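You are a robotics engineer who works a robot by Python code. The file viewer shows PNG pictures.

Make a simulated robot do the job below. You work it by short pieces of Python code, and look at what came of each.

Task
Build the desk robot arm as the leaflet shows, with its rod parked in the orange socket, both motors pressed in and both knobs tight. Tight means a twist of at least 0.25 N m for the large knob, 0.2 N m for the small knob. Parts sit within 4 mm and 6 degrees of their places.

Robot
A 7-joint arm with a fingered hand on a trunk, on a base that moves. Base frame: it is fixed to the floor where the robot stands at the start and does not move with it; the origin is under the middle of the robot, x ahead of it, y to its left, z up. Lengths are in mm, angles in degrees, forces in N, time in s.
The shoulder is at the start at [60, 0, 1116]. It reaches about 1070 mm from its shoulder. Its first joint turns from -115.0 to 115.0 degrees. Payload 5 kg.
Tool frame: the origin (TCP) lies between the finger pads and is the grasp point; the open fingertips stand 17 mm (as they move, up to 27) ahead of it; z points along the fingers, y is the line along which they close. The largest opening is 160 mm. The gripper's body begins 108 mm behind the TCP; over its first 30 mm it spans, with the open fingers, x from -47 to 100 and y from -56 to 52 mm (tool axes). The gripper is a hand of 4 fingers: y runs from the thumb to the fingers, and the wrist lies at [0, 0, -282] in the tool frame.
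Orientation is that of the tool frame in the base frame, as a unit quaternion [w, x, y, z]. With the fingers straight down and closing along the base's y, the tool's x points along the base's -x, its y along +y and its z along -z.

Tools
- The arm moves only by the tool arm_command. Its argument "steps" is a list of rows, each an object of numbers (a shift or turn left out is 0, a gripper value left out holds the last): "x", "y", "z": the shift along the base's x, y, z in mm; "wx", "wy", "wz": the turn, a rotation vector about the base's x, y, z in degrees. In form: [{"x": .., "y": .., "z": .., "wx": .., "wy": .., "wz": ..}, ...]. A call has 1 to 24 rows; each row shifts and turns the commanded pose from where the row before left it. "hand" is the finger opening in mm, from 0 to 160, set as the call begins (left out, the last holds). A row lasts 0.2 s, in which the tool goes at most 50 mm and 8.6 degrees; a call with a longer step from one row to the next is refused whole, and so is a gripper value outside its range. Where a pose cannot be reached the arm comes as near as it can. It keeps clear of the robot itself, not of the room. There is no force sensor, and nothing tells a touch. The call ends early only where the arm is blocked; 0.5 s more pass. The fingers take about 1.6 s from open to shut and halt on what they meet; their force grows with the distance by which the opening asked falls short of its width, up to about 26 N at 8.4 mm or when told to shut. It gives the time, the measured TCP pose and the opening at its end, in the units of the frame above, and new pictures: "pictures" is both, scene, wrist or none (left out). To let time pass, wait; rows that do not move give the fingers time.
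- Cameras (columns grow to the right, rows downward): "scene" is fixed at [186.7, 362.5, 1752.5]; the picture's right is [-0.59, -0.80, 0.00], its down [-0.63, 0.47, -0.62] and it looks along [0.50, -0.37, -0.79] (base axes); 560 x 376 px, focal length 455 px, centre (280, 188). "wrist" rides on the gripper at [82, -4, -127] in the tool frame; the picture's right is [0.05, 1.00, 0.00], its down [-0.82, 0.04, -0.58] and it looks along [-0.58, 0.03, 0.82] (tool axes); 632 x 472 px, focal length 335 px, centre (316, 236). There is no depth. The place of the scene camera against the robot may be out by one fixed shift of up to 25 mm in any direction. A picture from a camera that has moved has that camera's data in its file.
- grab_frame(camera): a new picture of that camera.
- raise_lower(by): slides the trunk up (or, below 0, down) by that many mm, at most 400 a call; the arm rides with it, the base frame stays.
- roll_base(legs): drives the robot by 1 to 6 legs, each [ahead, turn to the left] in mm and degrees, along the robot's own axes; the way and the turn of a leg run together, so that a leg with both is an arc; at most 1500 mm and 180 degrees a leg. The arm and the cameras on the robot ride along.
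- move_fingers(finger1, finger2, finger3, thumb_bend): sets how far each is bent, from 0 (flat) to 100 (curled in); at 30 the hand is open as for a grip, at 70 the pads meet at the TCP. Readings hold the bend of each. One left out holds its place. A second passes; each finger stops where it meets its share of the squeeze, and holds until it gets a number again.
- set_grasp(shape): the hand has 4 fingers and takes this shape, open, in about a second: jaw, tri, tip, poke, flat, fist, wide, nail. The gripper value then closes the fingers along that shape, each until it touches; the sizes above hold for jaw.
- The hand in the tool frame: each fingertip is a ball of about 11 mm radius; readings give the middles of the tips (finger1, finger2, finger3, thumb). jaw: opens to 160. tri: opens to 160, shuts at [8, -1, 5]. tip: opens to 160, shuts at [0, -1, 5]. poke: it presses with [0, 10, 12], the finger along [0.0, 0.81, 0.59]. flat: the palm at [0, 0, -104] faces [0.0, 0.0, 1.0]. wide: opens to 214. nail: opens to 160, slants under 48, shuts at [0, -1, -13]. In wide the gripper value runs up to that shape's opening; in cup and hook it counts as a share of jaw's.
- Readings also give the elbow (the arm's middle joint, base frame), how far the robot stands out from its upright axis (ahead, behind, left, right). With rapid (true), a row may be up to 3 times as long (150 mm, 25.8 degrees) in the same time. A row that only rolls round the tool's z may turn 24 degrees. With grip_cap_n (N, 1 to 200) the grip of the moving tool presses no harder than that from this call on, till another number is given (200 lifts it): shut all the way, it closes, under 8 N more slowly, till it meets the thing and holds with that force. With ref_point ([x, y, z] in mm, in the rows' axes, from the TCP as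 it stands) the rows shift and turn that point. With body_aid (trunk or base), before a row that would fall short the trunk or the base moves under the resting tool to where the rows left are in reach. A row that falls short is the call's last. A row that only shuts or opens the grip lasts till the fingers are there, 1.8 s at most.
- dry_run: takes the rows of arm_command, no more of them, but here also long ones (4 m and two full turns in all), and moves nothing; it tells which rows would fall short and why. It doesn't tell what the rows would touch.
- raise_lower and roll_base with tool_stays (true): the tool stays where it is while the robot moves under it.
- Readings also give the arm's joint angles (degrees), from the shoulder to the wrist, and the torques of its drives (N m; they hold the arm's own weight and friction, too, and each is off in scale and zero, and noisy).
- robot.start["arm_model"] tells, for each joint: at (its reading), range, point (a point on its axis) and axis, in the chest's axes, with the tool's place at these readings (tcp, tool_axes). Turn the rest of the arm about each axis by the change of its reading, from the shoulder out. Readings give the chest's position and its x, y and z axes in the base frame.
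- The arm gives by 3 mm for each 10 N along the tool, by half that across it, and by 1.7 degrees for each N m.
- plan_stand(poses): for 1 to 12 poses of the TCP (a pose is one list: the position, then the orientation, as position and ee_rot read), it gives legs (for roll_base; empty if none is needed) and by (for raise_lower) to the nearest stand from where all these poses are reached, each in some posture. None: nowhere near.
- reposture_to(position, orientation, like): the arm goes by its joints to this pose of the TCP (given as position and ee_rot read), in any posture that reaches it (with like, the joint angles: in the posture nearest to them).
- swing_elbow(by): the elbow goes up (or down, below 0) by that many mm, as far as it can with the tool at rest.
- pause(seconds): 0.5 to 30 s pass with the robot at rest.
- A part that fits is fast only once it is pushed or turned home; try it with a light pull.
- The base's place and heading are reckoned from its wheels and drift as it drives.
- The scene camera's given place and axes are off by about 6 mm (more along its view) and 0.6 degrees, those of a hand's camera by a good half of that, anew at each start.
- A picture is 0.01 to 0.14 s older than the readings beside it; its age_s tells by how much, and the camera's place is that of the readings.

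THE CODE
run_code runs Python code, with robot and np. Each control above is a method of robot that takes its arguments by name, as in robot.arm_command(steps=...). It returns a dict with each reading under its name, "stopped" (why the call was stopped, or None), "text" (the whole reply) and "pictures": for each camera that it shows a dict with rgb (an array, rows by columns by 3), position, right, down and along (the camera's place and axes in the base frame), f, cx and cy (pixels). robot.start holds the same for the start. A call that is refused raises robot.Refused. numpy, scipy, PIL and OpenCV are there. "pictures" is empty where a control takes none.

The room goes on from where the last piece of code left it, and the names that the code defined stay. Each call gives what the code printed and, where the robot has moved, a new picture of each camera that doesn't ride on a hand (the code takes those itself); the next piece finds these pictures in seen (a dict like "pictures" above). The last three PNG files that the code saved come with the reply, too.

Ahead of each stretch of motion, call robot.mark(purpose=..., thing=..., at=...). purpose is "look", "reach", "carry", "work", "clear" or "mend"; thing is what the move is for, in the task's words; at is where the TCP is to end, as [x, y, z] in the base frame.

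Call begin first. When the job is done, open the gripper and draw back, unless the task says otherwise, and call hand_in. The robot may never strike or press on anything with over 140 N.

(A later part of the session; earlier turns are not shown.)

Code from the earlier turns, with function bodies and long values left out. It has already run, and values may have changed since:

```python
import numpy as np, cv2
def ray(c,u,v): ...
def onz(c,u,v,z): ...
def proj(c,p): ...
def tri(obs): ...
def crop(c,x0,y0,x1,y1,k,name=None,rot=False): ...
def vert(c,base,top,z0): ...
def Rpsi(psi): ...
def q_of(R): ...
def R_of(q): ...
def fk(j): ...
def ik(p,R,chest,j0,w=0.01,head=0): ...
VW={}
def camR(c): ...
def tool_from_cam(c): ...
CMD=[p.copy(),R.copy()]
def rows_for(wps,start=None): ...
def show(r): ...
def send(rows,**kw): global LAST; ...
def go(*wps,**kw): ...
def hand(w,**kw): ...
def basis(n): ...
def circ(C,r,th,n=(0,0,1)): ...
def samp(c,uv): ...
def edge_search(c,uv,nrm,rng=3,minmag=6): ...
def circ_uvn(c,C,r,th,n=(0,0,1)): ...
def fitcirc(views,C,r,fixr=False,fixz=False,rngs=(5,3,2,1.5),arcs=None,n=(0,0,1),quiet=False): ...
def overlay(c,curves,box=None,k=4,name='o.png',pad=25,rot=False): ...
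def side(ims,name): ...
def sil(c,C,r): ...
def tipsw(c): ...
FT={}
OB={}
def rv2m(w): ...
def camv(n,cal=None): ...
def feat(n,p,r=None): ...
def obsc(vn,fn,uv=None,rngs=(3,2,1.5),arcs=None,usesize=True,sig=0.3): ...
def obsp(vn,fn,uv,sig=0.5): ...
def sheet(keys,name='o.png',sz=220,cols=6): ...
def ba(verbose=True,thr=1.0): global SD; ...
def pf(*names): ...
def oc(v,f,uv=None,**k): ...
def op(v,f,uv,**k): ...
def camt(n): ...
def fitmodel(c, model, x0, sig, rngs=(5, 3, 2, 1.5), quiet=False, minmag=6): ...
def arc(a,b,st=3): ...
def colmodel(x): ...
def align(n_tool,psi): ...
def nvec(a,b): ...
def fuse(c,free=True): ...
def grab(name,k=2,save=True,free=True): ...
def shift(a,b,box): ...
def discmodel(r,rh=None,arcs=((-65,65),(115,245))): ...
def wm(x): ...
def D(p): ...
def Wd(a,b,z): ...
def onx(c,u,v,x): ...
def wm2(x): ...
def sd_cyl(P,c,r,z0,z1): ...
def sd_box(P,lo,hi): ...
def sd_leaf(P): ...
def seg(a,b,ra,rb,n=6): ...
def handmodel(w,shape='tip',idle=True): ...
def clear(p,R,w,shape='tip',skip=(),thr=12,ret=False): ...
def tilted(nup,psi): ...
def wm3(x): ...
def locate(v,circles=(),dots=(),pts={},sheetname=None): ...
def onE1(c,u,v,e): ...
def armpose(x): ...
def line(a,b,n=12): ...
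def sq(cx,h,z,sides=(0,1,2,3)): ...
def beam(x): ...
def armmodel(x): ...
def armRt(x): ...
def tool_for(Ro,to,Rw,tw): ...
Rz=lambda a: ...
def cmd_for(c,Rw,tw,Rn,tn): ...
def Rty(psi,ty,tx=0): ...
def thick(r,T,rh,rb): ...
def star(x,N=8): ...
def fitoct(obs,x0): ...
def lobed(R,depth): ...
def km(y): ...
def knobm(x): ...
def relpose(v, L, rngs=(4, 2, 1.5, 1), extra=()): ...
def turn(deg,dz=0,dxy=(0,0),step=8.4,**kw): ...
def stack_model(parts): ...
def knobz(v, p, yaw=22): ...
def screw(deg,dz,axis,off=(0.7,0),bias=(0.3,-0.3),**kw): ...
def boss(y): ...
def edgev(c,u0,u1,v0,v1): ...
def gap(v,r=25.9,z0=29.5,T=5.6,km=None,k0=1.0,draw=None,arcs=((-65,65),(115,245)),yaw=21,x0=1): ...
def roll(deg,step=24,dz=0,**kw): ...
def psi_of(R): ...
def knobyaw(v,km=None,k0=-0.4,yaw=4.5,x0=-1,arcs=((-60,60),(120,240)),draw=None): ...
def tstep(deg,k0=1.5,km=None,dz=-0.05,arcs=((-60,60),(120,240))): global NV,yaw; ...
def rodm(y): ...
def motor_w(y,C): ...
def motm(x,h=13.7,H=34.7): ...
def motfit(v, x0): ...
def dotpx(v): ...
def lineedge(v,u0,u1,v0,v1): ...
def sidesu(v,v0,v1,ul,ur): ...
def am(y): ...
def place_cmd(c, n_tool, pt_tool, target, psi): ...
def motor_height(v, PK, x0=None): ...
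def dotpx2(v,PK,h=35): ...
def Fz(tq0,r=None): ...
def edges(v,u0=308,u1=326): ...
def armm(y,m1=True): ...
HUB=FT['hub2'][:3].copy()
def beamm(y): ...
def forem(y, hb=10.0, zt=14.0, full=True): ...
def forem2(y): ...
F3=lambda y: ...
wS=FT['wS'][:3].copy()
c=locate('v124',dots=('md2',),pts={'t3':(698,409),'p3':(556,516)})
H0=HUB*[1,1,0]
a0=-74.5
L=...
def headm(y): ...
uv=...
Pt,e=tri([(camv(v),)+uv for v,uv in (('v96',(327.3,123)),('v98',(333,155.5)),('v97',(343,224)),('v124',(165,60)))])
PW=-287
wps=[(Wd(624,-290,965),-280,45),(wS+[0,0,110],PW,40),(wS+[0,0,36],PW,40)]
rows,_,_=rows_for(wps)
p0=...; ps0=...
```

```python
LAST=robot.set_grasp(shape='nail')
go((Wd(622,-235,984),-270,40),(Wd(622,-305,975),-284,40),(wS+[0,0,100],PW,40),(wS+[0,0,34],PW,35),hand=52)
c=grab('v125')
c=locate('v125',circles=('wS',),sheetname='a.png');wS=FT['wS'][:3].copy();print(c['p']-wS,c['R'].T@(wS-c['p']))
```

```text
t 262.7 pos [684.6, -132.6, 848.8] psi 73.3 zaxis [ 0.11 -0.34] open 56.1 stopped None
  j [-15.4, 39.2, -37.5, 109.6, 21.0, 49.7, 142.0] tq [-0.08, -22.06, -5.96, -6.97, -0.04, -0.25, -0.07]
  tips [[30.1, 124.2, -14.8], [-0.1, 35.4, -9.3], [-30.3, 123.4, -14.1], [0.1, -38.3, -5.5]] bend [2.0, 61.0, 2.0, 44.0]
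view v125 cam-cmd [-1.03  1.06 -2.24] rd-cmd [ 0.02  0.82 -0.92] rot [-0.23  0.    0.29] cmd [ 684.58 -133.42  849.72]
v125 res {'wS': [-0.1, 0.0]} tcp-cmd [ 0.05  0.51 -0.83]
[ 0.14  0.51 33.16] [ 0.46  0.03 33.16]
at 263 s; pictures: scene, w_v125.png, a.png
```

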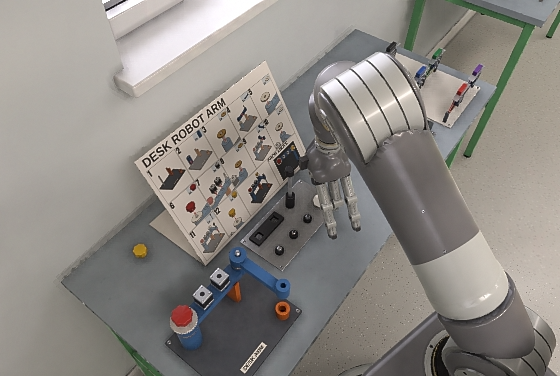

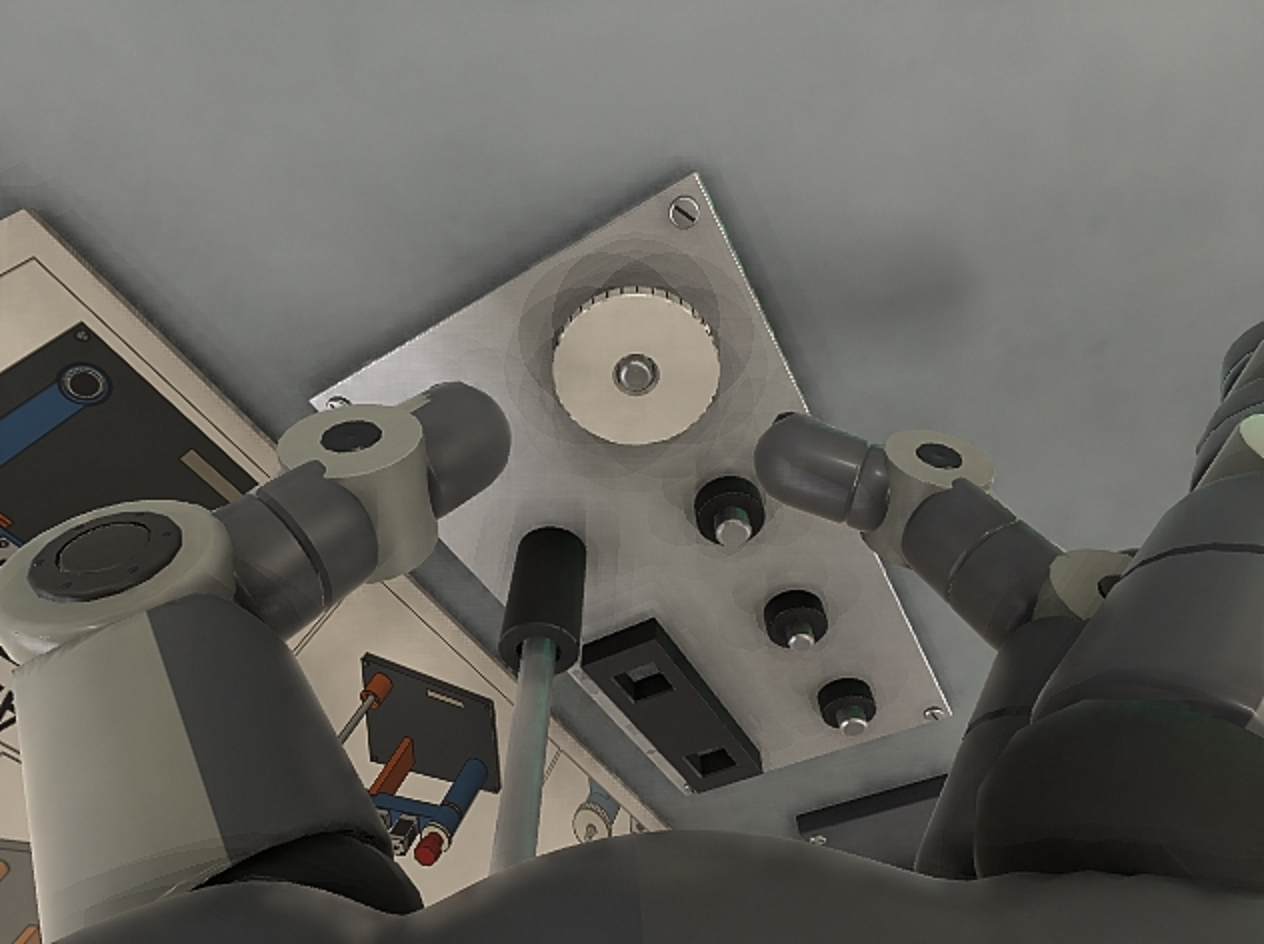

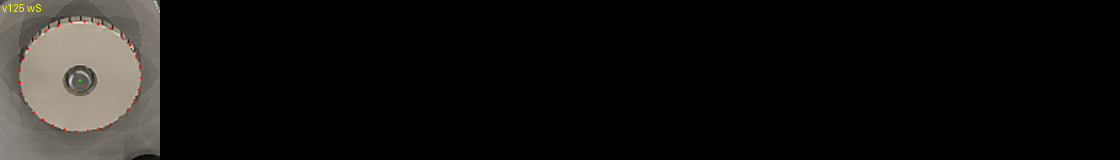

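```python
Pg=CMD[0]+CMD[1]@np.array([0.3,1.2,32.0])
go((Pg+[0,0,9],None,24),(Pg,None,4.5))
c=grab('v126',free=False,save=False)
WM=discmodel(21.9,6.0,arcs=((-60,60),(120,240)))
xd=fitmodel(camt('v126'),WM,[0.2,-1.2,1.2,0,0],np.array([3,3,2,.3,.3]),rngs=(4,3,2,1.5,1))
if abs(xd[0])<1.3 and abs(xd[1]+1.2)<1.3 and 0<xd[2]<2.5:
    hand(0,grip_cap_n=5)
    robot.mark(purpose='carry',thing='small white disc',at=[float(HUB[0]),float(HUB[1]),944])
    go((CMD[0]+[0,0,14],None,5))
    c=grab('v127',free=False,save=False)
    xd=fitmodel(camt('v127'),WM,xd,np.array([3,3,2,5,5]),rngs=(4,3,2,1.5,1))
    side([crop(VW['v126'],230,150,410,290,5),overlay(camt('v127'),WM(xd),box=[230,150,410,290],k=5,name=None)],'a.png')
else: overlay(camt('v126'),WM(xd),box=[230,150,410,290],k=5,name='a.png')
```

```text
t 263.8 pos [683.1, -133.0, 817.2] psi 73.3 zaxis [ 0.11 -0.34] open 52.5 stopped None
  j [-12.9, 41.9, -34.1, 109.9, 24.1, 45.4, 141.7] tq [0.8, -22.07, -5.62, -7.23, -0.04, -0.27, -0.07]
  tips [[29.9, 122.6, -13.0], [-0.4, 35.8, -8.2], [-30.0, 123.7, -14.8], [-0.5, -38.5, -11.0]] bend [2.0, 60.0, 2.0, 42.0]
view v126 cam-cmd [0.25 0.57 0.04] rd-cmd [-0.24  0.36 -0.52] rot [-0.2  -0.1   0.26] cmd [ 683.34 -133.36  817.72]
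fit [ 1.04 -1.59  0.81  0.13  0.11] med 0.18 n 131
t 265.5 pos [683.5, -133.2, 816.9] psi 73.3 zaxis [ 0.11 -0.34] open 32.5 stopped None
  j [-12.9, 42.0, -34.1, 109.8, 24.1, 45.4, 141.7] tq [0.35, -22.64, -5.96, -6.52, -0.13, -0.26, -0.04]
  tips [[29.4, 112.5, -4.8], [-0.6, 25.4, -12.0], [-30.1, 112.1, -5.4], [-0.5, -31.9, -12.7]] bend [13.0, 67.0, 13.0, 50.0]
t 266.6 pos [683.6, -133.9, 830.5] psi 73.2 zaxis [ 0.11 -0.34] open 32.5 stopped None
  j [-13.7, 40.6, -35.3, 109.9, 22.6, 47.0, 142.1] tq [0.49, -23.05, -6.02, -7.44, -0.2, -0.08, -0.08]
  tips [[30.6, 101.0, 2.6], [-0.6, 25.4, -12.0], [-29.3, 99.6, 1.7], [0.5, -30.7, -14.0]] bend [22.0, 67.0, 23.0, 50.0]
view v127 cam-cmd [ 1.02 -0.58 -0.68] rd-cmd [ 0.26 -0.54 -1.22] rot [-0.3  -0.16  0.24] cmd [ 683.34 -133.36  831.72]
fit [ 1.98 -1.78 -1.17  1.57 -0.63] med 0.29 n 111
at 267 s; pictures: scene, a.png
```

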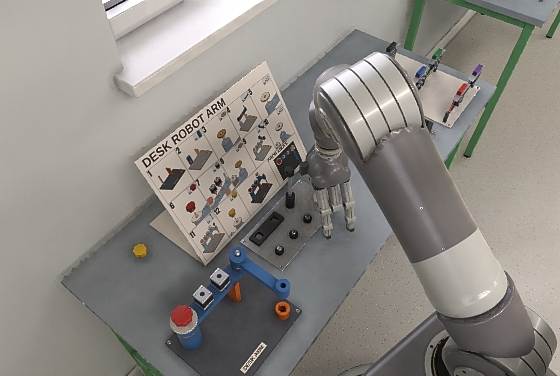

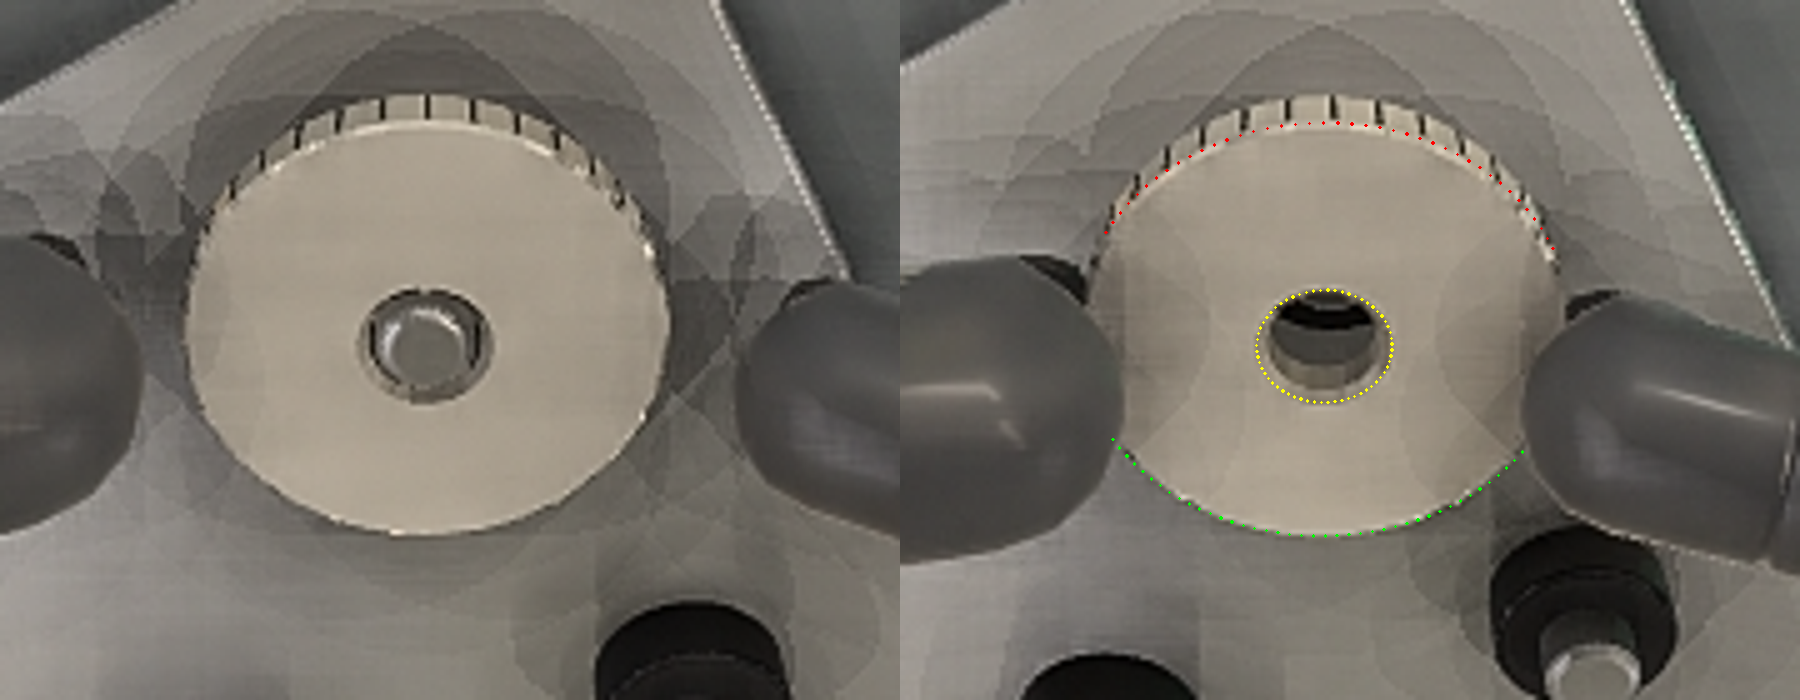

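```python
xd=np.array([0.7,-1.7,1.2]);PD=-220
print(clear(HUB+[0,0,37],Rpsi(PD),56,'nail',skip=('arm',),thr=25,ret=True))
Ph=HUB-Rpsi(PD)@np.array([xd[0],xd[1],0])-[.2,.8,0]
wps=[(CMD[0]+[0,0,40],None,20),(Wd(620,-305,965),-285,35),(Wd(620,-240,988),-272,35),(Wd(632,-90,985),-236,35),((Ph[0],Ph[1],978),PD,30),((Ph[0],Ph[1],965),None,13)]
go(*wps)
c=grab('v128',free=False)
```

```text
[(8.8, 'f2', 'fore'), (13.6, 'th', 'fore'), (19.1, 'f3', 'fore'), (20.1, 'th', 'mots')]
t 270.3 pos [618.1, 156.3, 964.3] psi 140.0 zaxis [0.15 0.07] open 32.5 stopped None
  j [-44.3, 16.8, -27.6, 116.8, -4.7, 56.7, 125.7] tq [0.9, -17.33, -2.31, -9.06, -0.04, -0.28, -0.03]
  tips [[29.9, 100.2, 2.0], [-0.8, 26.0, -11.0], [-29.3, 99.6, 1.7], [0.5, -30.7, -14.0]] bend [22.0, 67.0, 23.0, 50.0]
view v128 cam-cmd [ 0.61  1.79 -0.64] rd-cmd [-0.05  1.38 -0.7 ] rot [ 0.13 -0.05 -0.09] cmd [618.15 154.92 965.  ]
at 270 s; pictures: scene, w_v128.png
```

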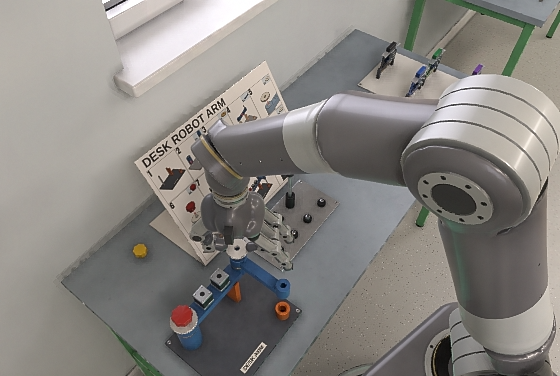

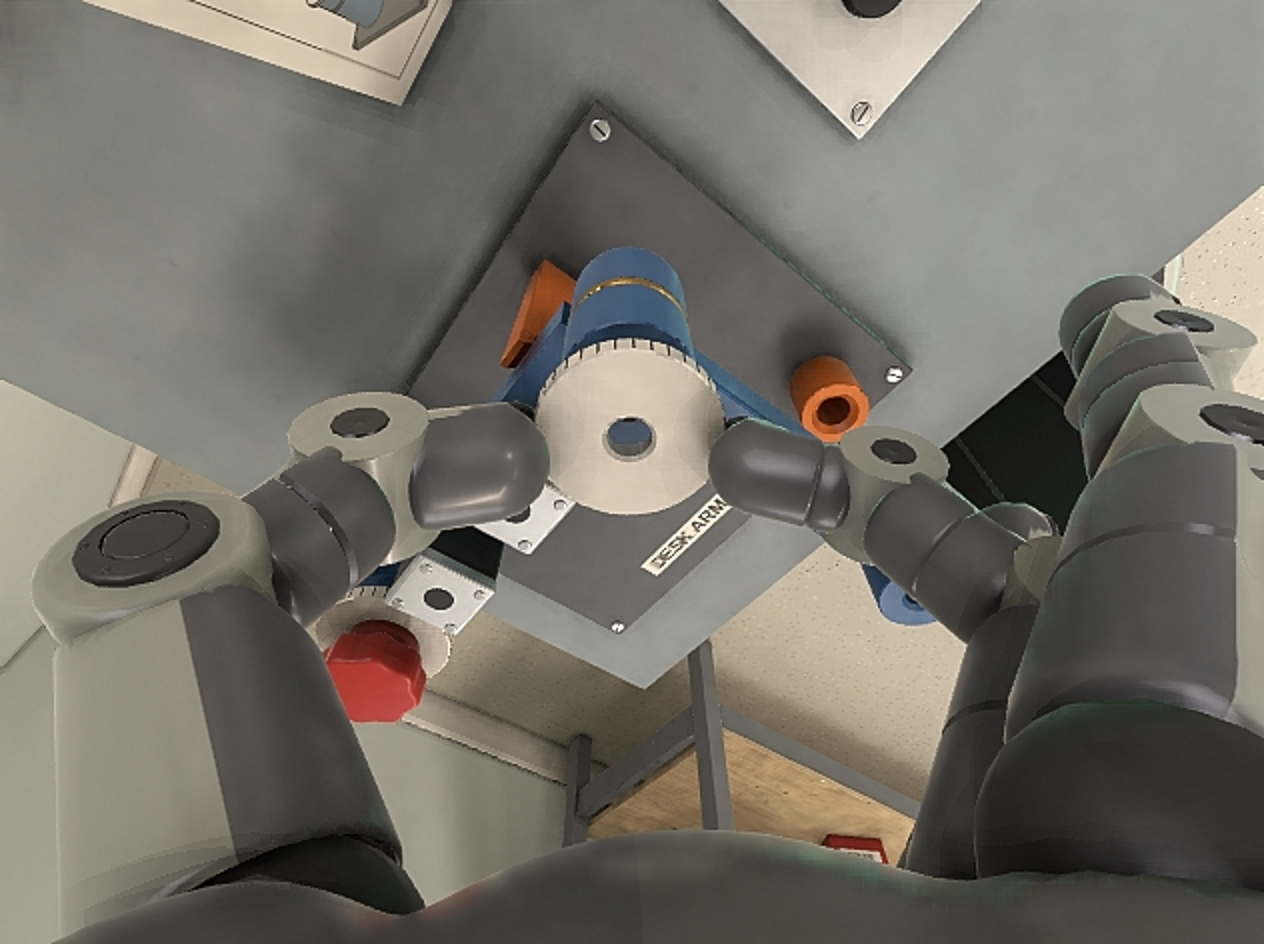

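```python
c=locate('v128',circles=('sock',),dots=('md1',),pts={'p3':(600,130),'t3':(862,113),'p2':(894,374),'p4':(618,627)});ct=camt('v128')
HUB=FT['hub2'][:3].copy()
pt=c['R'].T@(HUB+[0,0,43.2]-c['p']);print('pin top in tool',pt)
WT=thick(21.9,5.6,6.1,5.3)
x1=fitmodel(ct,WT,[0.7,-1.7,1.2,0,0],np.array([3,3,.3,2,2]),rngs=(2,1.5,1))
x0=fitmodel(camt('v127'),WT,[0.7,-1.7,1.2,0,0],np.array([3,3,.3,2,2]),rngs=(2,1.5,1))
side([overlay(camt('v127'),WT(x0),box=[260,160,372,268],k=7,name=None),overlay(ct,WT(x1)+[circ(pt,3.5,arc(0,345,15))],box=[260,160,372,268],k=7,name=None)],'a.png')
```

```text
v128 res {'sock': [0.1, 0.1], 'md1': [0.1, -0.1], 'p3': [0.0, -0.1], 't3': [-0.2, -0.1], 'p2': [0.2, 0.2], 'p4': [-0.1, -0.0]} tcp-cmd [ 0.18  0.75 -0.92]
pin top in tool [ 0.73 -1.72 14.06]
fit [ 0.74 -1.76  0.53  0.74 -1.21] med 0.16 n 113
fit [ 0.44 -1.79  1.18  0.48 -0.05] med 0.19 n 109
at 270 s; pictures: a.png
```

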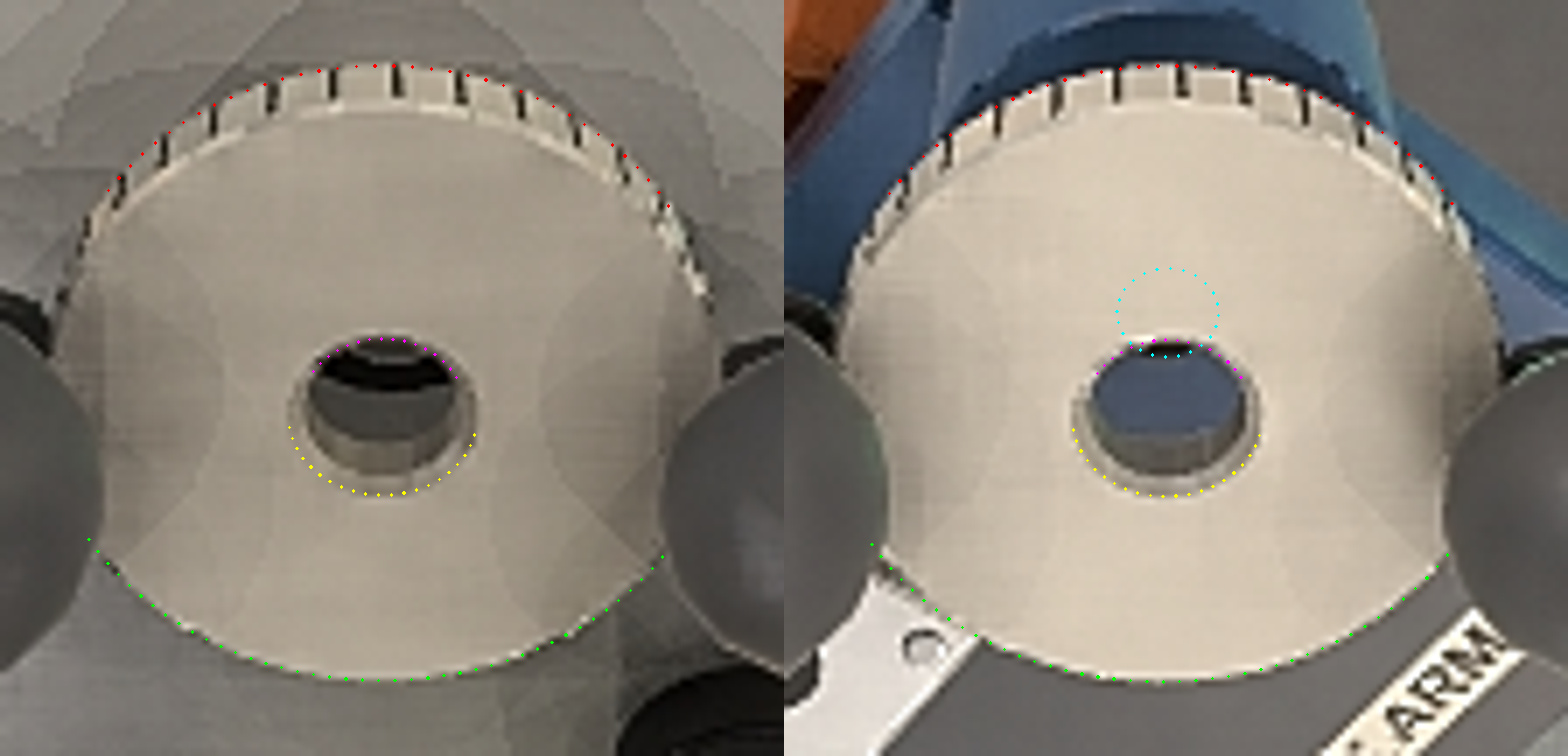

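```python
P0=CMD[0].copy();tq0=np.array(LAST['joint torques'])
go((P0+[0,0,-5],None,5),(P0+[0,0,-20.5],None,3.2));print('F',Fz(tq0))
c=grab('v129',free=False,save=False);ct=camt('v129')
x2=fitmodel(ct,lambda x:WT(x)[:2],x1,np.array([3,3,1,2,2]),rngs=(3,2,1.5,1))
c=locate('v129',circles=('sock',),pts={});print('disc top',c['p']+c['R']@x2[:3])
crop(c,230,110,410,290,6,'a.png')
```

```text
t 271.7 pos [618.3, 155.4, 944.2] psi 139.9 zaxis [0.15 0.07] open 32.5 stopped None
  j [-43.7, 18.6, -27.0, 117.8, -2.3, 53.4, 125.5] tq [0.44, -17.08, -2.34, -7.81, -0.27, -0.05, 0.01]
  tips [[29.9, 100.2, 2.0], [0.2, 26.4, -12.3], [-29.3, 99.6, 1.7], [0.5, -30.7, -14.0]] bend [22.0, 67.0, 23.0, 50.0]
F 1.7867854558054896
view v129 cam-cmd [ 0.74  0.6  -0.66] rd-cmd [ 0.15  0.48 -0.3 ] rot [ 0.17 -0.01 -0.09] cmd [618.15 154.92 944.5 ]
fit [ 0.31 -1.76  1.37  0.5  -1.08] med 0.08 n 77
v129 res {'sock': [0.0, 0.1]} tcp-cmd [ 0.03  0.53 -0.05]
disc top [619.55 156.6  943.08]
at 272 s; pictures: scene, a.png
```

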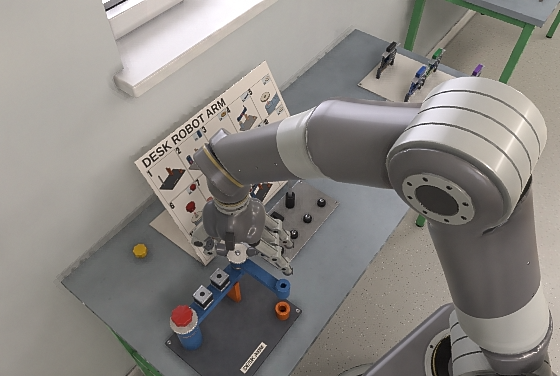

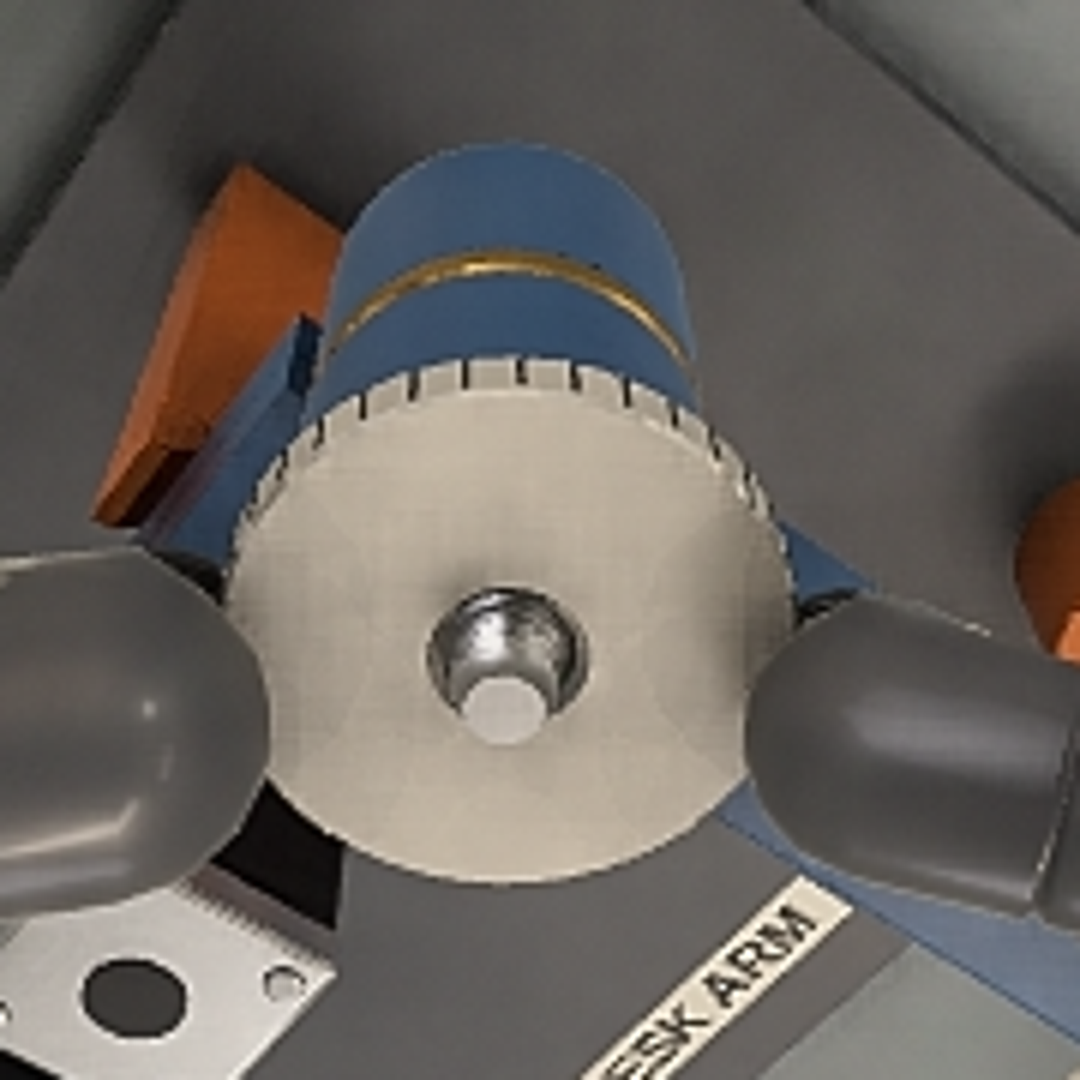

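```python
go((P0+[0,0,-24],None,1.8));print('F',Fz(tq0))
c=grab('v130',free=False,save=False);ct=camt('v130')
x3=fitmodel(ct,lambda x:WT(x)[:2],x2,np.array([3,3,1,2,2]),rngs=(3,2,1.5,1))
c=locate('v130',circles=('sock',),pts={});print('disc top',c['p']+c['R']@x3[:3])
side([crop(VW[v],250,120,390,270,6) for v in ('v129','v130')],'a.png')
```

```text
t 272.6 pos [618.7, 156.1, 942.6] psi 139.9 zaxis [0.19 0.18] open 33.2 stopped None
  j [-43.6, 18.9, -27.0, 117.8, -2.1, 53.2, 125.5] tq [0.44, -14.57, -1.98, -7.0, -0.11, -0.24, -0.03]
  tips [[29.9, 100.2, 2.0], [0.2, 26.4, -12.3], [-29.3, 99.6, 1.7], [0.5, -30.7, -14.0]] bend [22.0, 68.0, 23.0, 50.0]
F 6.61998873835329
view v130 cam-cmd [-0.01  1.54  2.27] rd-cmd [0.55 1.18 1.6 ] rot [ 0.18 -0.07 -0.12] cmd [618.15 154.92 941.  ]
fit [ 0.2  -2.03  0.15  0.3   0.12] med 0.10 n 77
v130 res {'sock': [0.1, -0.0]} tcp-cmd [0.24 0.86 2.01]
disc top [619.85 157.21 942.87]
at 273 s; pictures: scene, a.png
```

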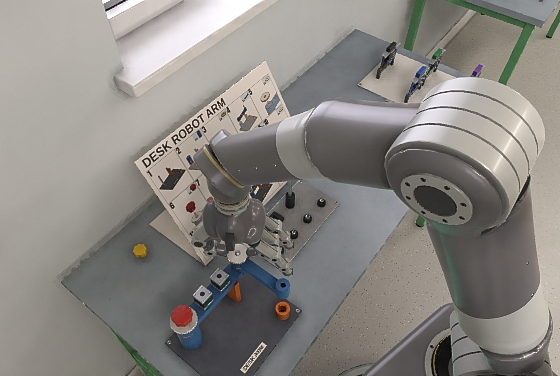

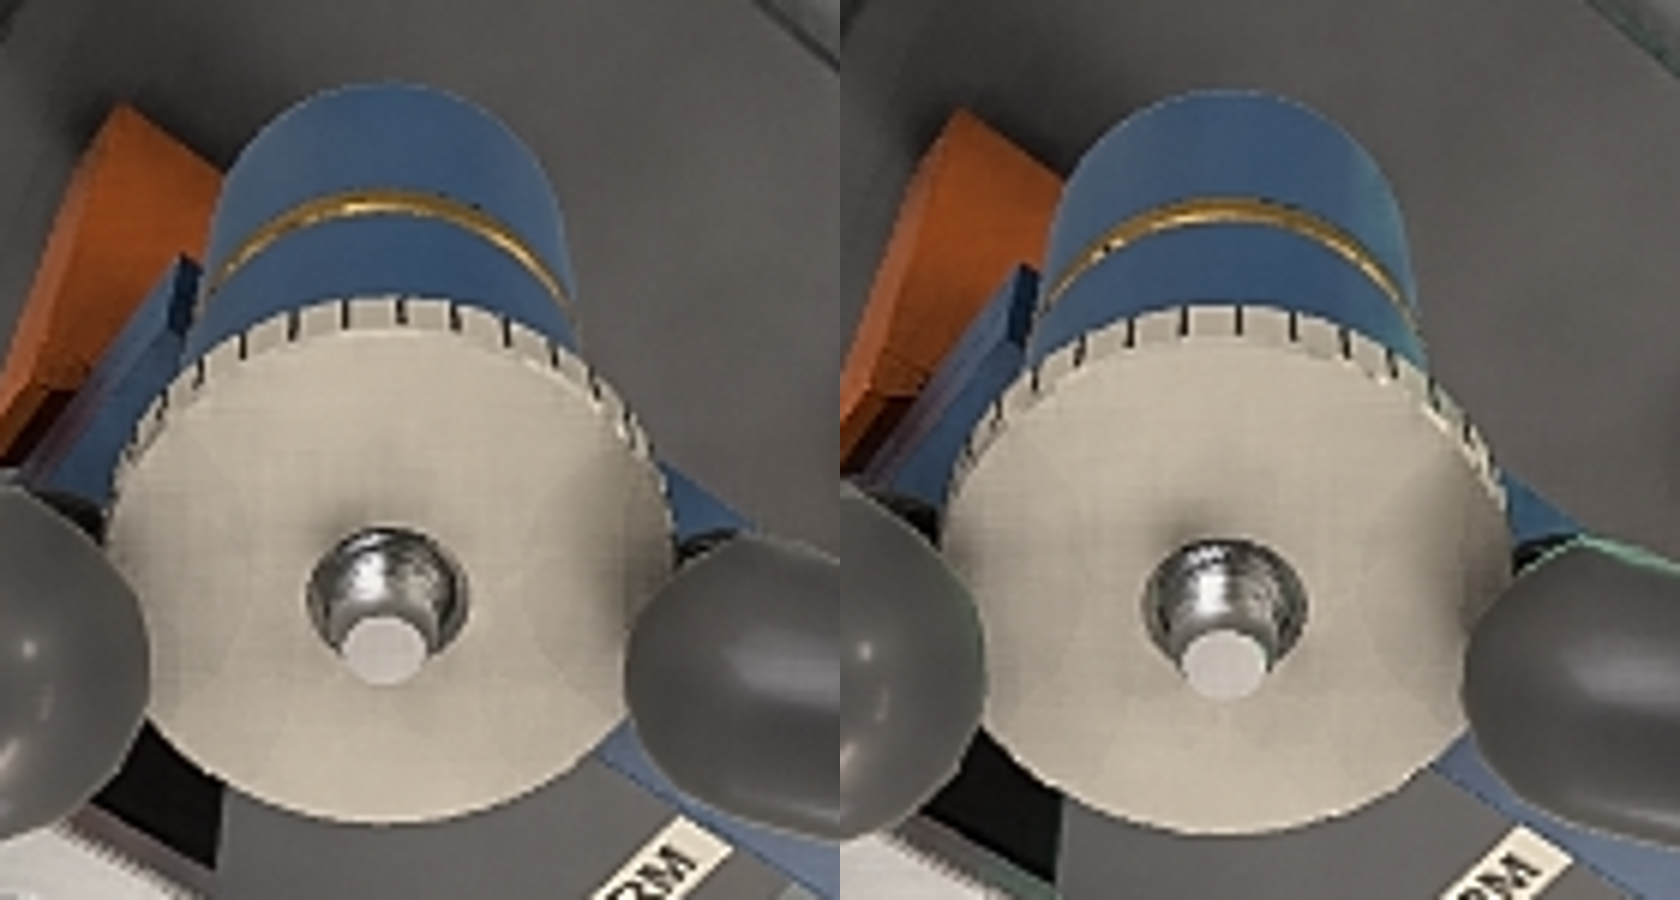

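```python
robot.mark(purpose='clear',thing='small white disc',at=[618,150,988])
hand(57,grip_cap_n=200)
go((CMD[0]+[0,0,22],None,11),(CMD[0]+[3,-8,50],None,30))
c=grab('v131',free=False)
robot.mark(purpose='reach',thing='rod',at=[732.1,-63.3,943])
LAST=robot.set_grasp(shape='tip')
go((Wd(675,-180,998),None,40),((731.8,-63.8,985),None,40),hand=42)
c=grab('v132',free=False)
```

```text
t 274.0 pos [618.6, 155.5, 940.5] psi 139.9 zaxis [0.04 0.11] open 55.9 stopped None
  j [-43.5, 19.1, -26.9, 117.9, -1.8, 52.9, 125.4] tq [0.38, -17.98, -2.8, -9.05, -0.11, -0.2, 0.0]
  tips [[29.7, 122.9, -13.9], [0.2, 38.6, -5.5], [-29.8, 125.1, -14.9], [-0.7, -40.4, -7.1]] bend [3.0, 58.0, 1.0, 42.0]
t 275.0 pos [621.2, 147.7, 990.3] psi 139.9 zaxis [0.19 0.18] open 56.3 stopped None
  j [-44.2, 14.4, -28.5, 115.4, -7.5, 60.7, 124.8] tq [0.87, -16.61, -2.32, -10.15, -0.11, -0.1, -0.04]
  tips [[29.6, 124.1, -14.2], [0.2, 38.6, -5.5], [-30.2, 123.1, -12.0], [-0.7, -40.4, -7.1]] bend [2.0, 58.0, 2.0, 42.0]
view v131 cam-cmd [ 1.48  0.76 -1.06] rd-cmd [ 0.05  0.78 -0.7 ] rot [ 0.24 -0.24 -0.02] cmd [621.15 146.92 991.  ]
t 277.8 pos [730.9, -64.6, 984.7] psi 140.0 zaxis [ 0. -0.] open 56.5 stopped None
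  j [-17.7, 27.9, -31.3, 98.7, -1.9, 68.1, 91.6] tq [0.52, -22.13, -4.73, -9.76, -0.13, -0.21, -0.08]
  tips [[29.6, 124.1, -14.2], [0.4, 33.3, 6.8], [-29.9, 121.8, -12.2], [0.2, -47.2, 3.7]] bend [2.0, 59.0, 3.0, 53.0]
view v132 cam-cmd [-0.24  1.89  0.76] rd-cmd [-0.9 -0.8 -0.3] rot [-0.03 -0.11  0.06] cmd [731.8 -63.8 985. ]
at 278 s; pictures: scene, w_v131.png, w_v132.png
```

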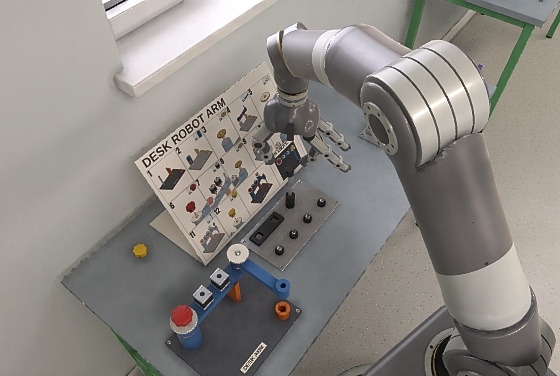

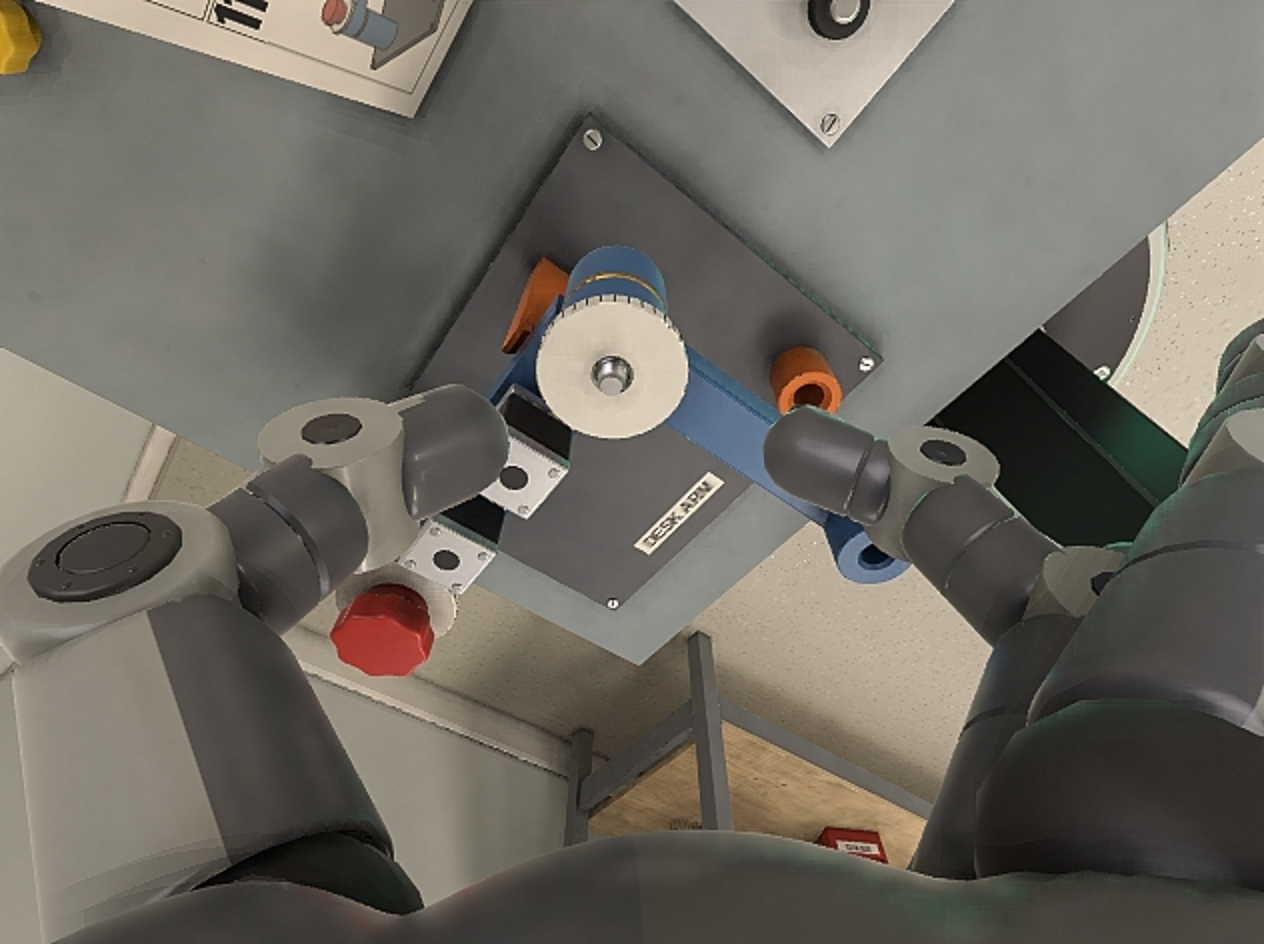

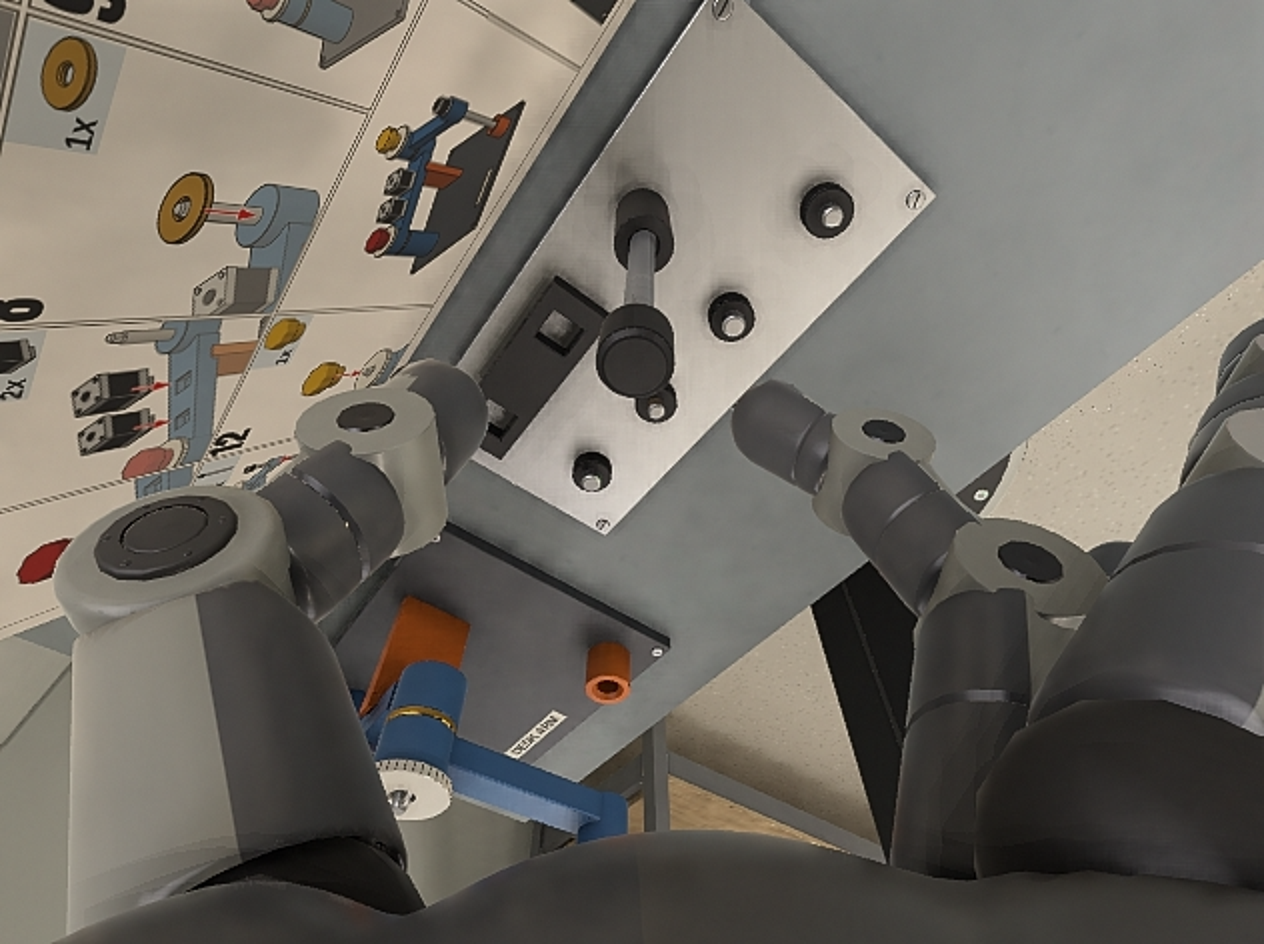

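```python
c=locate('v132',circles=('sock',),pts={'t1':(915,199),'t3':(602,524),'p2':(657,652),'t2':(723,8)})
def silh(c,P0,n,r,s0,s1,k=10):
    v=c['position']-P0;v=v-(v@n)*n;d=np.linalg.norm(v);e=v/d;f=np.cross(n,e);ca=r/d;sa=np.sqrt(1-ca*ca)
    return [line(P0+n*s0+r*(ca*e+sg*sa*f),P0+n*s1+r*(ca*e+sg*sa*f),k) for sg in (1,-1)]
def facing(c,P0,n,r,a0,a1,st=6):
    v=c['position']-P0;v=v-(v@n)*n;e=v/np.linalg.norm(v);f=np.cross(n,e);th=np.radians(np.arange(a0,a1+.1,st))
    return P0+r*(np.outer(np.cos(th),e)+np.outer(np.sin(th),f))
SR={'v132':(48,92),'v124':(52,92),'v125':(66,98),'v97':(72,96),'v98':(78,96)}
def rodw(y,v):
    c=CS[v];T=np.array(y[:3]);n=np.array([y[3],y[4],-100.]);n/=np.linalg.norm(n);L=[]
    if v in SR: L+=silh(c,T,n,y[5],*SR[v])
    if v!='v125':
        L+=[facing(c,T+n*y[8],n,y[6],110,250),facing(c,T+n*y[7],n,y[6],-50,50)]
    return L
vs=['v132','v124','v125','v96','v97','v98'];CS={v:camv(v) for v in vs}
yr=fitmodel([CS[v] for v in vs],lambda y:[rodw(y,v) for v in vs],[732.1,-63.3,945.4,-1.5,-4,5,10.7,21,2],np.array([2,2,1,2,2,.3,.5,3,1]),rngs=(6,4,3,2,1.5))
side([overlay(CS[v],rodw(yr,v),k=None,name=None,pad=12).resize((330,480)) for v in vs],'a.png')
```

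```text
v132 res {'sock': [1.3, -0.2], 't1': [-0.1, 0.5], 't3': [-0.4, 0.1], 'p2': [-0.5, -0.0], 't2': [-0.1, -0.1]} tcp-cmd [-1.21  1.32 -0.08]
fit [731.16 -62.54 945.29  -0.38  -3.3    5.02  11.29  14.61   2.24] med 0.33 n 243
at 278 s; pictures: a.png
```

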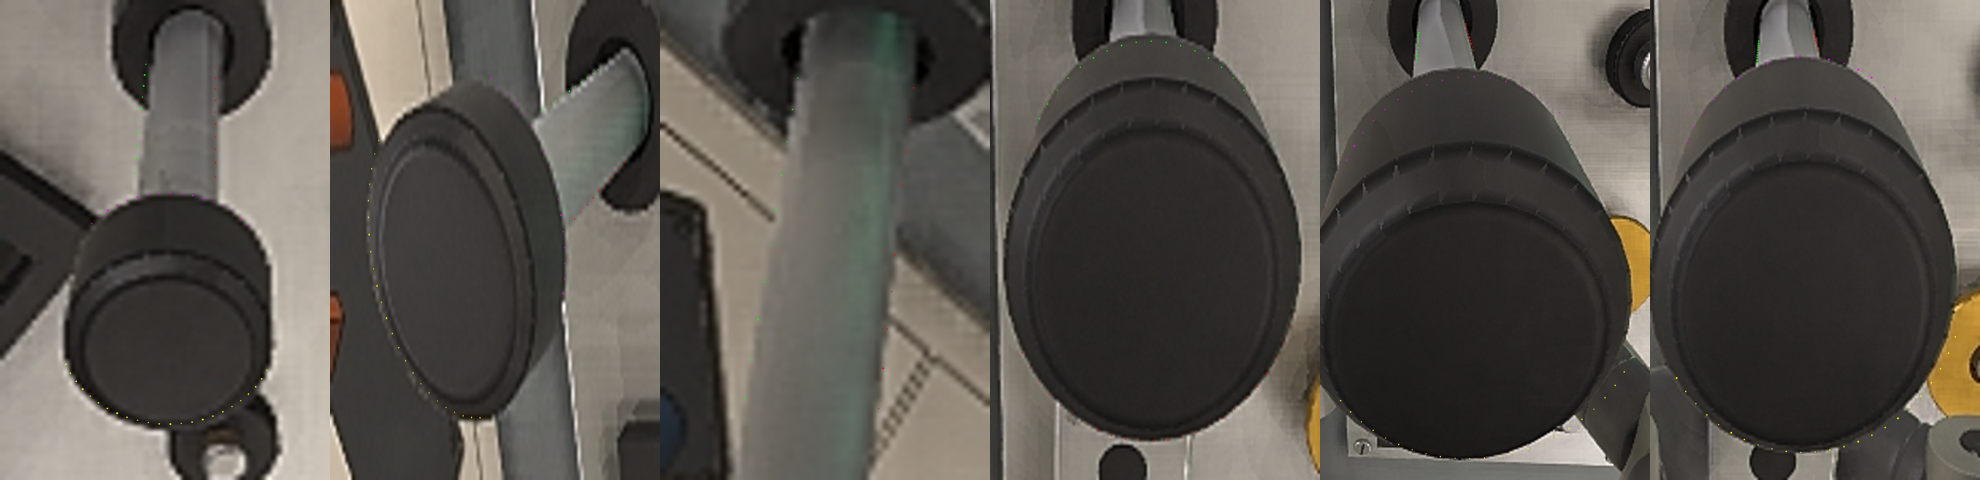

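```python
OB.pop(('v132','sock'));ba(False);CS={v:camv(v) for v in vs}
def rodw(y,v):
    c=CS[v];T=np.array(y[:3]);n=np.array([y[3],y[4],-100.]);n/=np.linalg.norm(n);L=[]
    if v in SR: L+=silh(c,T,n,y[5],*SR[v])
    if v!='v125':
        L+=[facing(c,T+n*y[8],n,y[6],110,250),facing(c,T+n*y[7],n,y[6],-50,50),facing(c,T+n*y[8],n,y[6],-60,60)]
    return L
res=[]
for h0 in (16,20,23):
    y=fitmodel([CS[v] for v in vs],lambda y:[rodw(y,v) for v in vs],[731.6,-62.8,946,-.8,-3.5,5,11,h0,3],np.array([2,2,.05,2,2,.3,.5,3,1]),rngs=(6,4,3,2,1.5),minmag=3);res.append(y)
yr=res[1]
side([overlay(CS[v],rodw(yr,v),k=k,name=None,pad=8) for v,k in (('v132',8),('v124',8),('v96',4))],'a.png')
```

```text
fit [731.17 -62.6  946.    -0.38  -3.2    5.03  11.18  15.71   2.59] med 0.31 n 316
fit [731.17 -62.6  946.    -0.38  -3.2    5.03  11.18  15.72   2.59] med 0.32 n 316
fit [731.17 -62.6  946.    -0.38  -3.2    5.03  11.18  15.72   2.59] med 0.32 n 316
at 278 s; pictures: a.png
```

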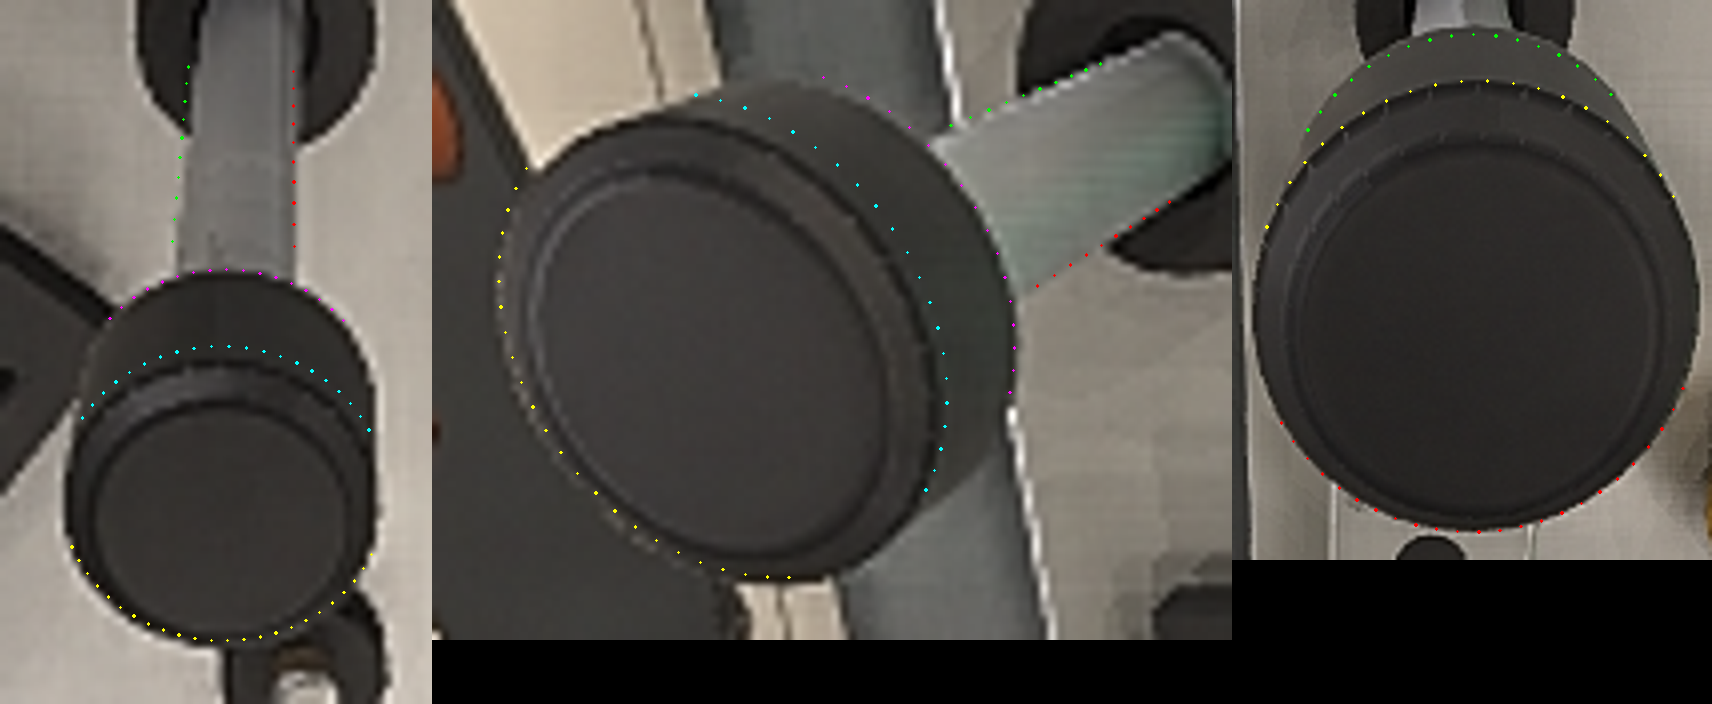

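```python
def rodw(y,v):
    c=CS[v];T=np.array(y[:3]);n=np.array([y[3],y[4],-100.]);n/=np.linalg.norm(n);L=[]
    if v in SR: L+=silh(c,T,n,y[5],*SR[v])
    if v!='v125':
        L+=[facing(c,T,n,y[6],100,260),facing(c,T+n*y[7],n,y[6],-50,50),facing(c,T+n*y[8],n,y[6],-60,60)]
    return L
vs2=['v132','v124','v125']
yr=fitmodel([CS[v] for v in vs2],lambda y:[rodw(y,v) for v in vs2],[731.6,-62.8,945.5,-.8,-3.5,5,10.7,15,0.5],np.array([2,2,2,2,2,.3,.5,3,.5]),rngs=(2.5,2,1.5,1),minmag=3)
side([overlay(CS[v],rodw(yr,v),k=k,name=None,pad=8) for v,k in (('v132',8),('v124',8),('v125',6))],'a.png')
c=CS['v132'];T=yr[:3];n=np.array([yr[3],yr[4],-100.]);n/=np.linalg.norm(n);print('at holder top',T+n*(T[2]-843)/-n[2],Wd(686,-260.2,843),'in tool',c['R'].T@(T-c['p']))
```

```text
fit [731.04 -62.39 944.73  -0.63  -3.93   5.    10.84  15.7   -1.12] med 0.18 n 173
at holder top [730.4  -66.38 843.  ] [730.59 -67.41 843.  ] in tool [ 0.04 -0.12 40.34]
at 278 s; pictures: a.png
```

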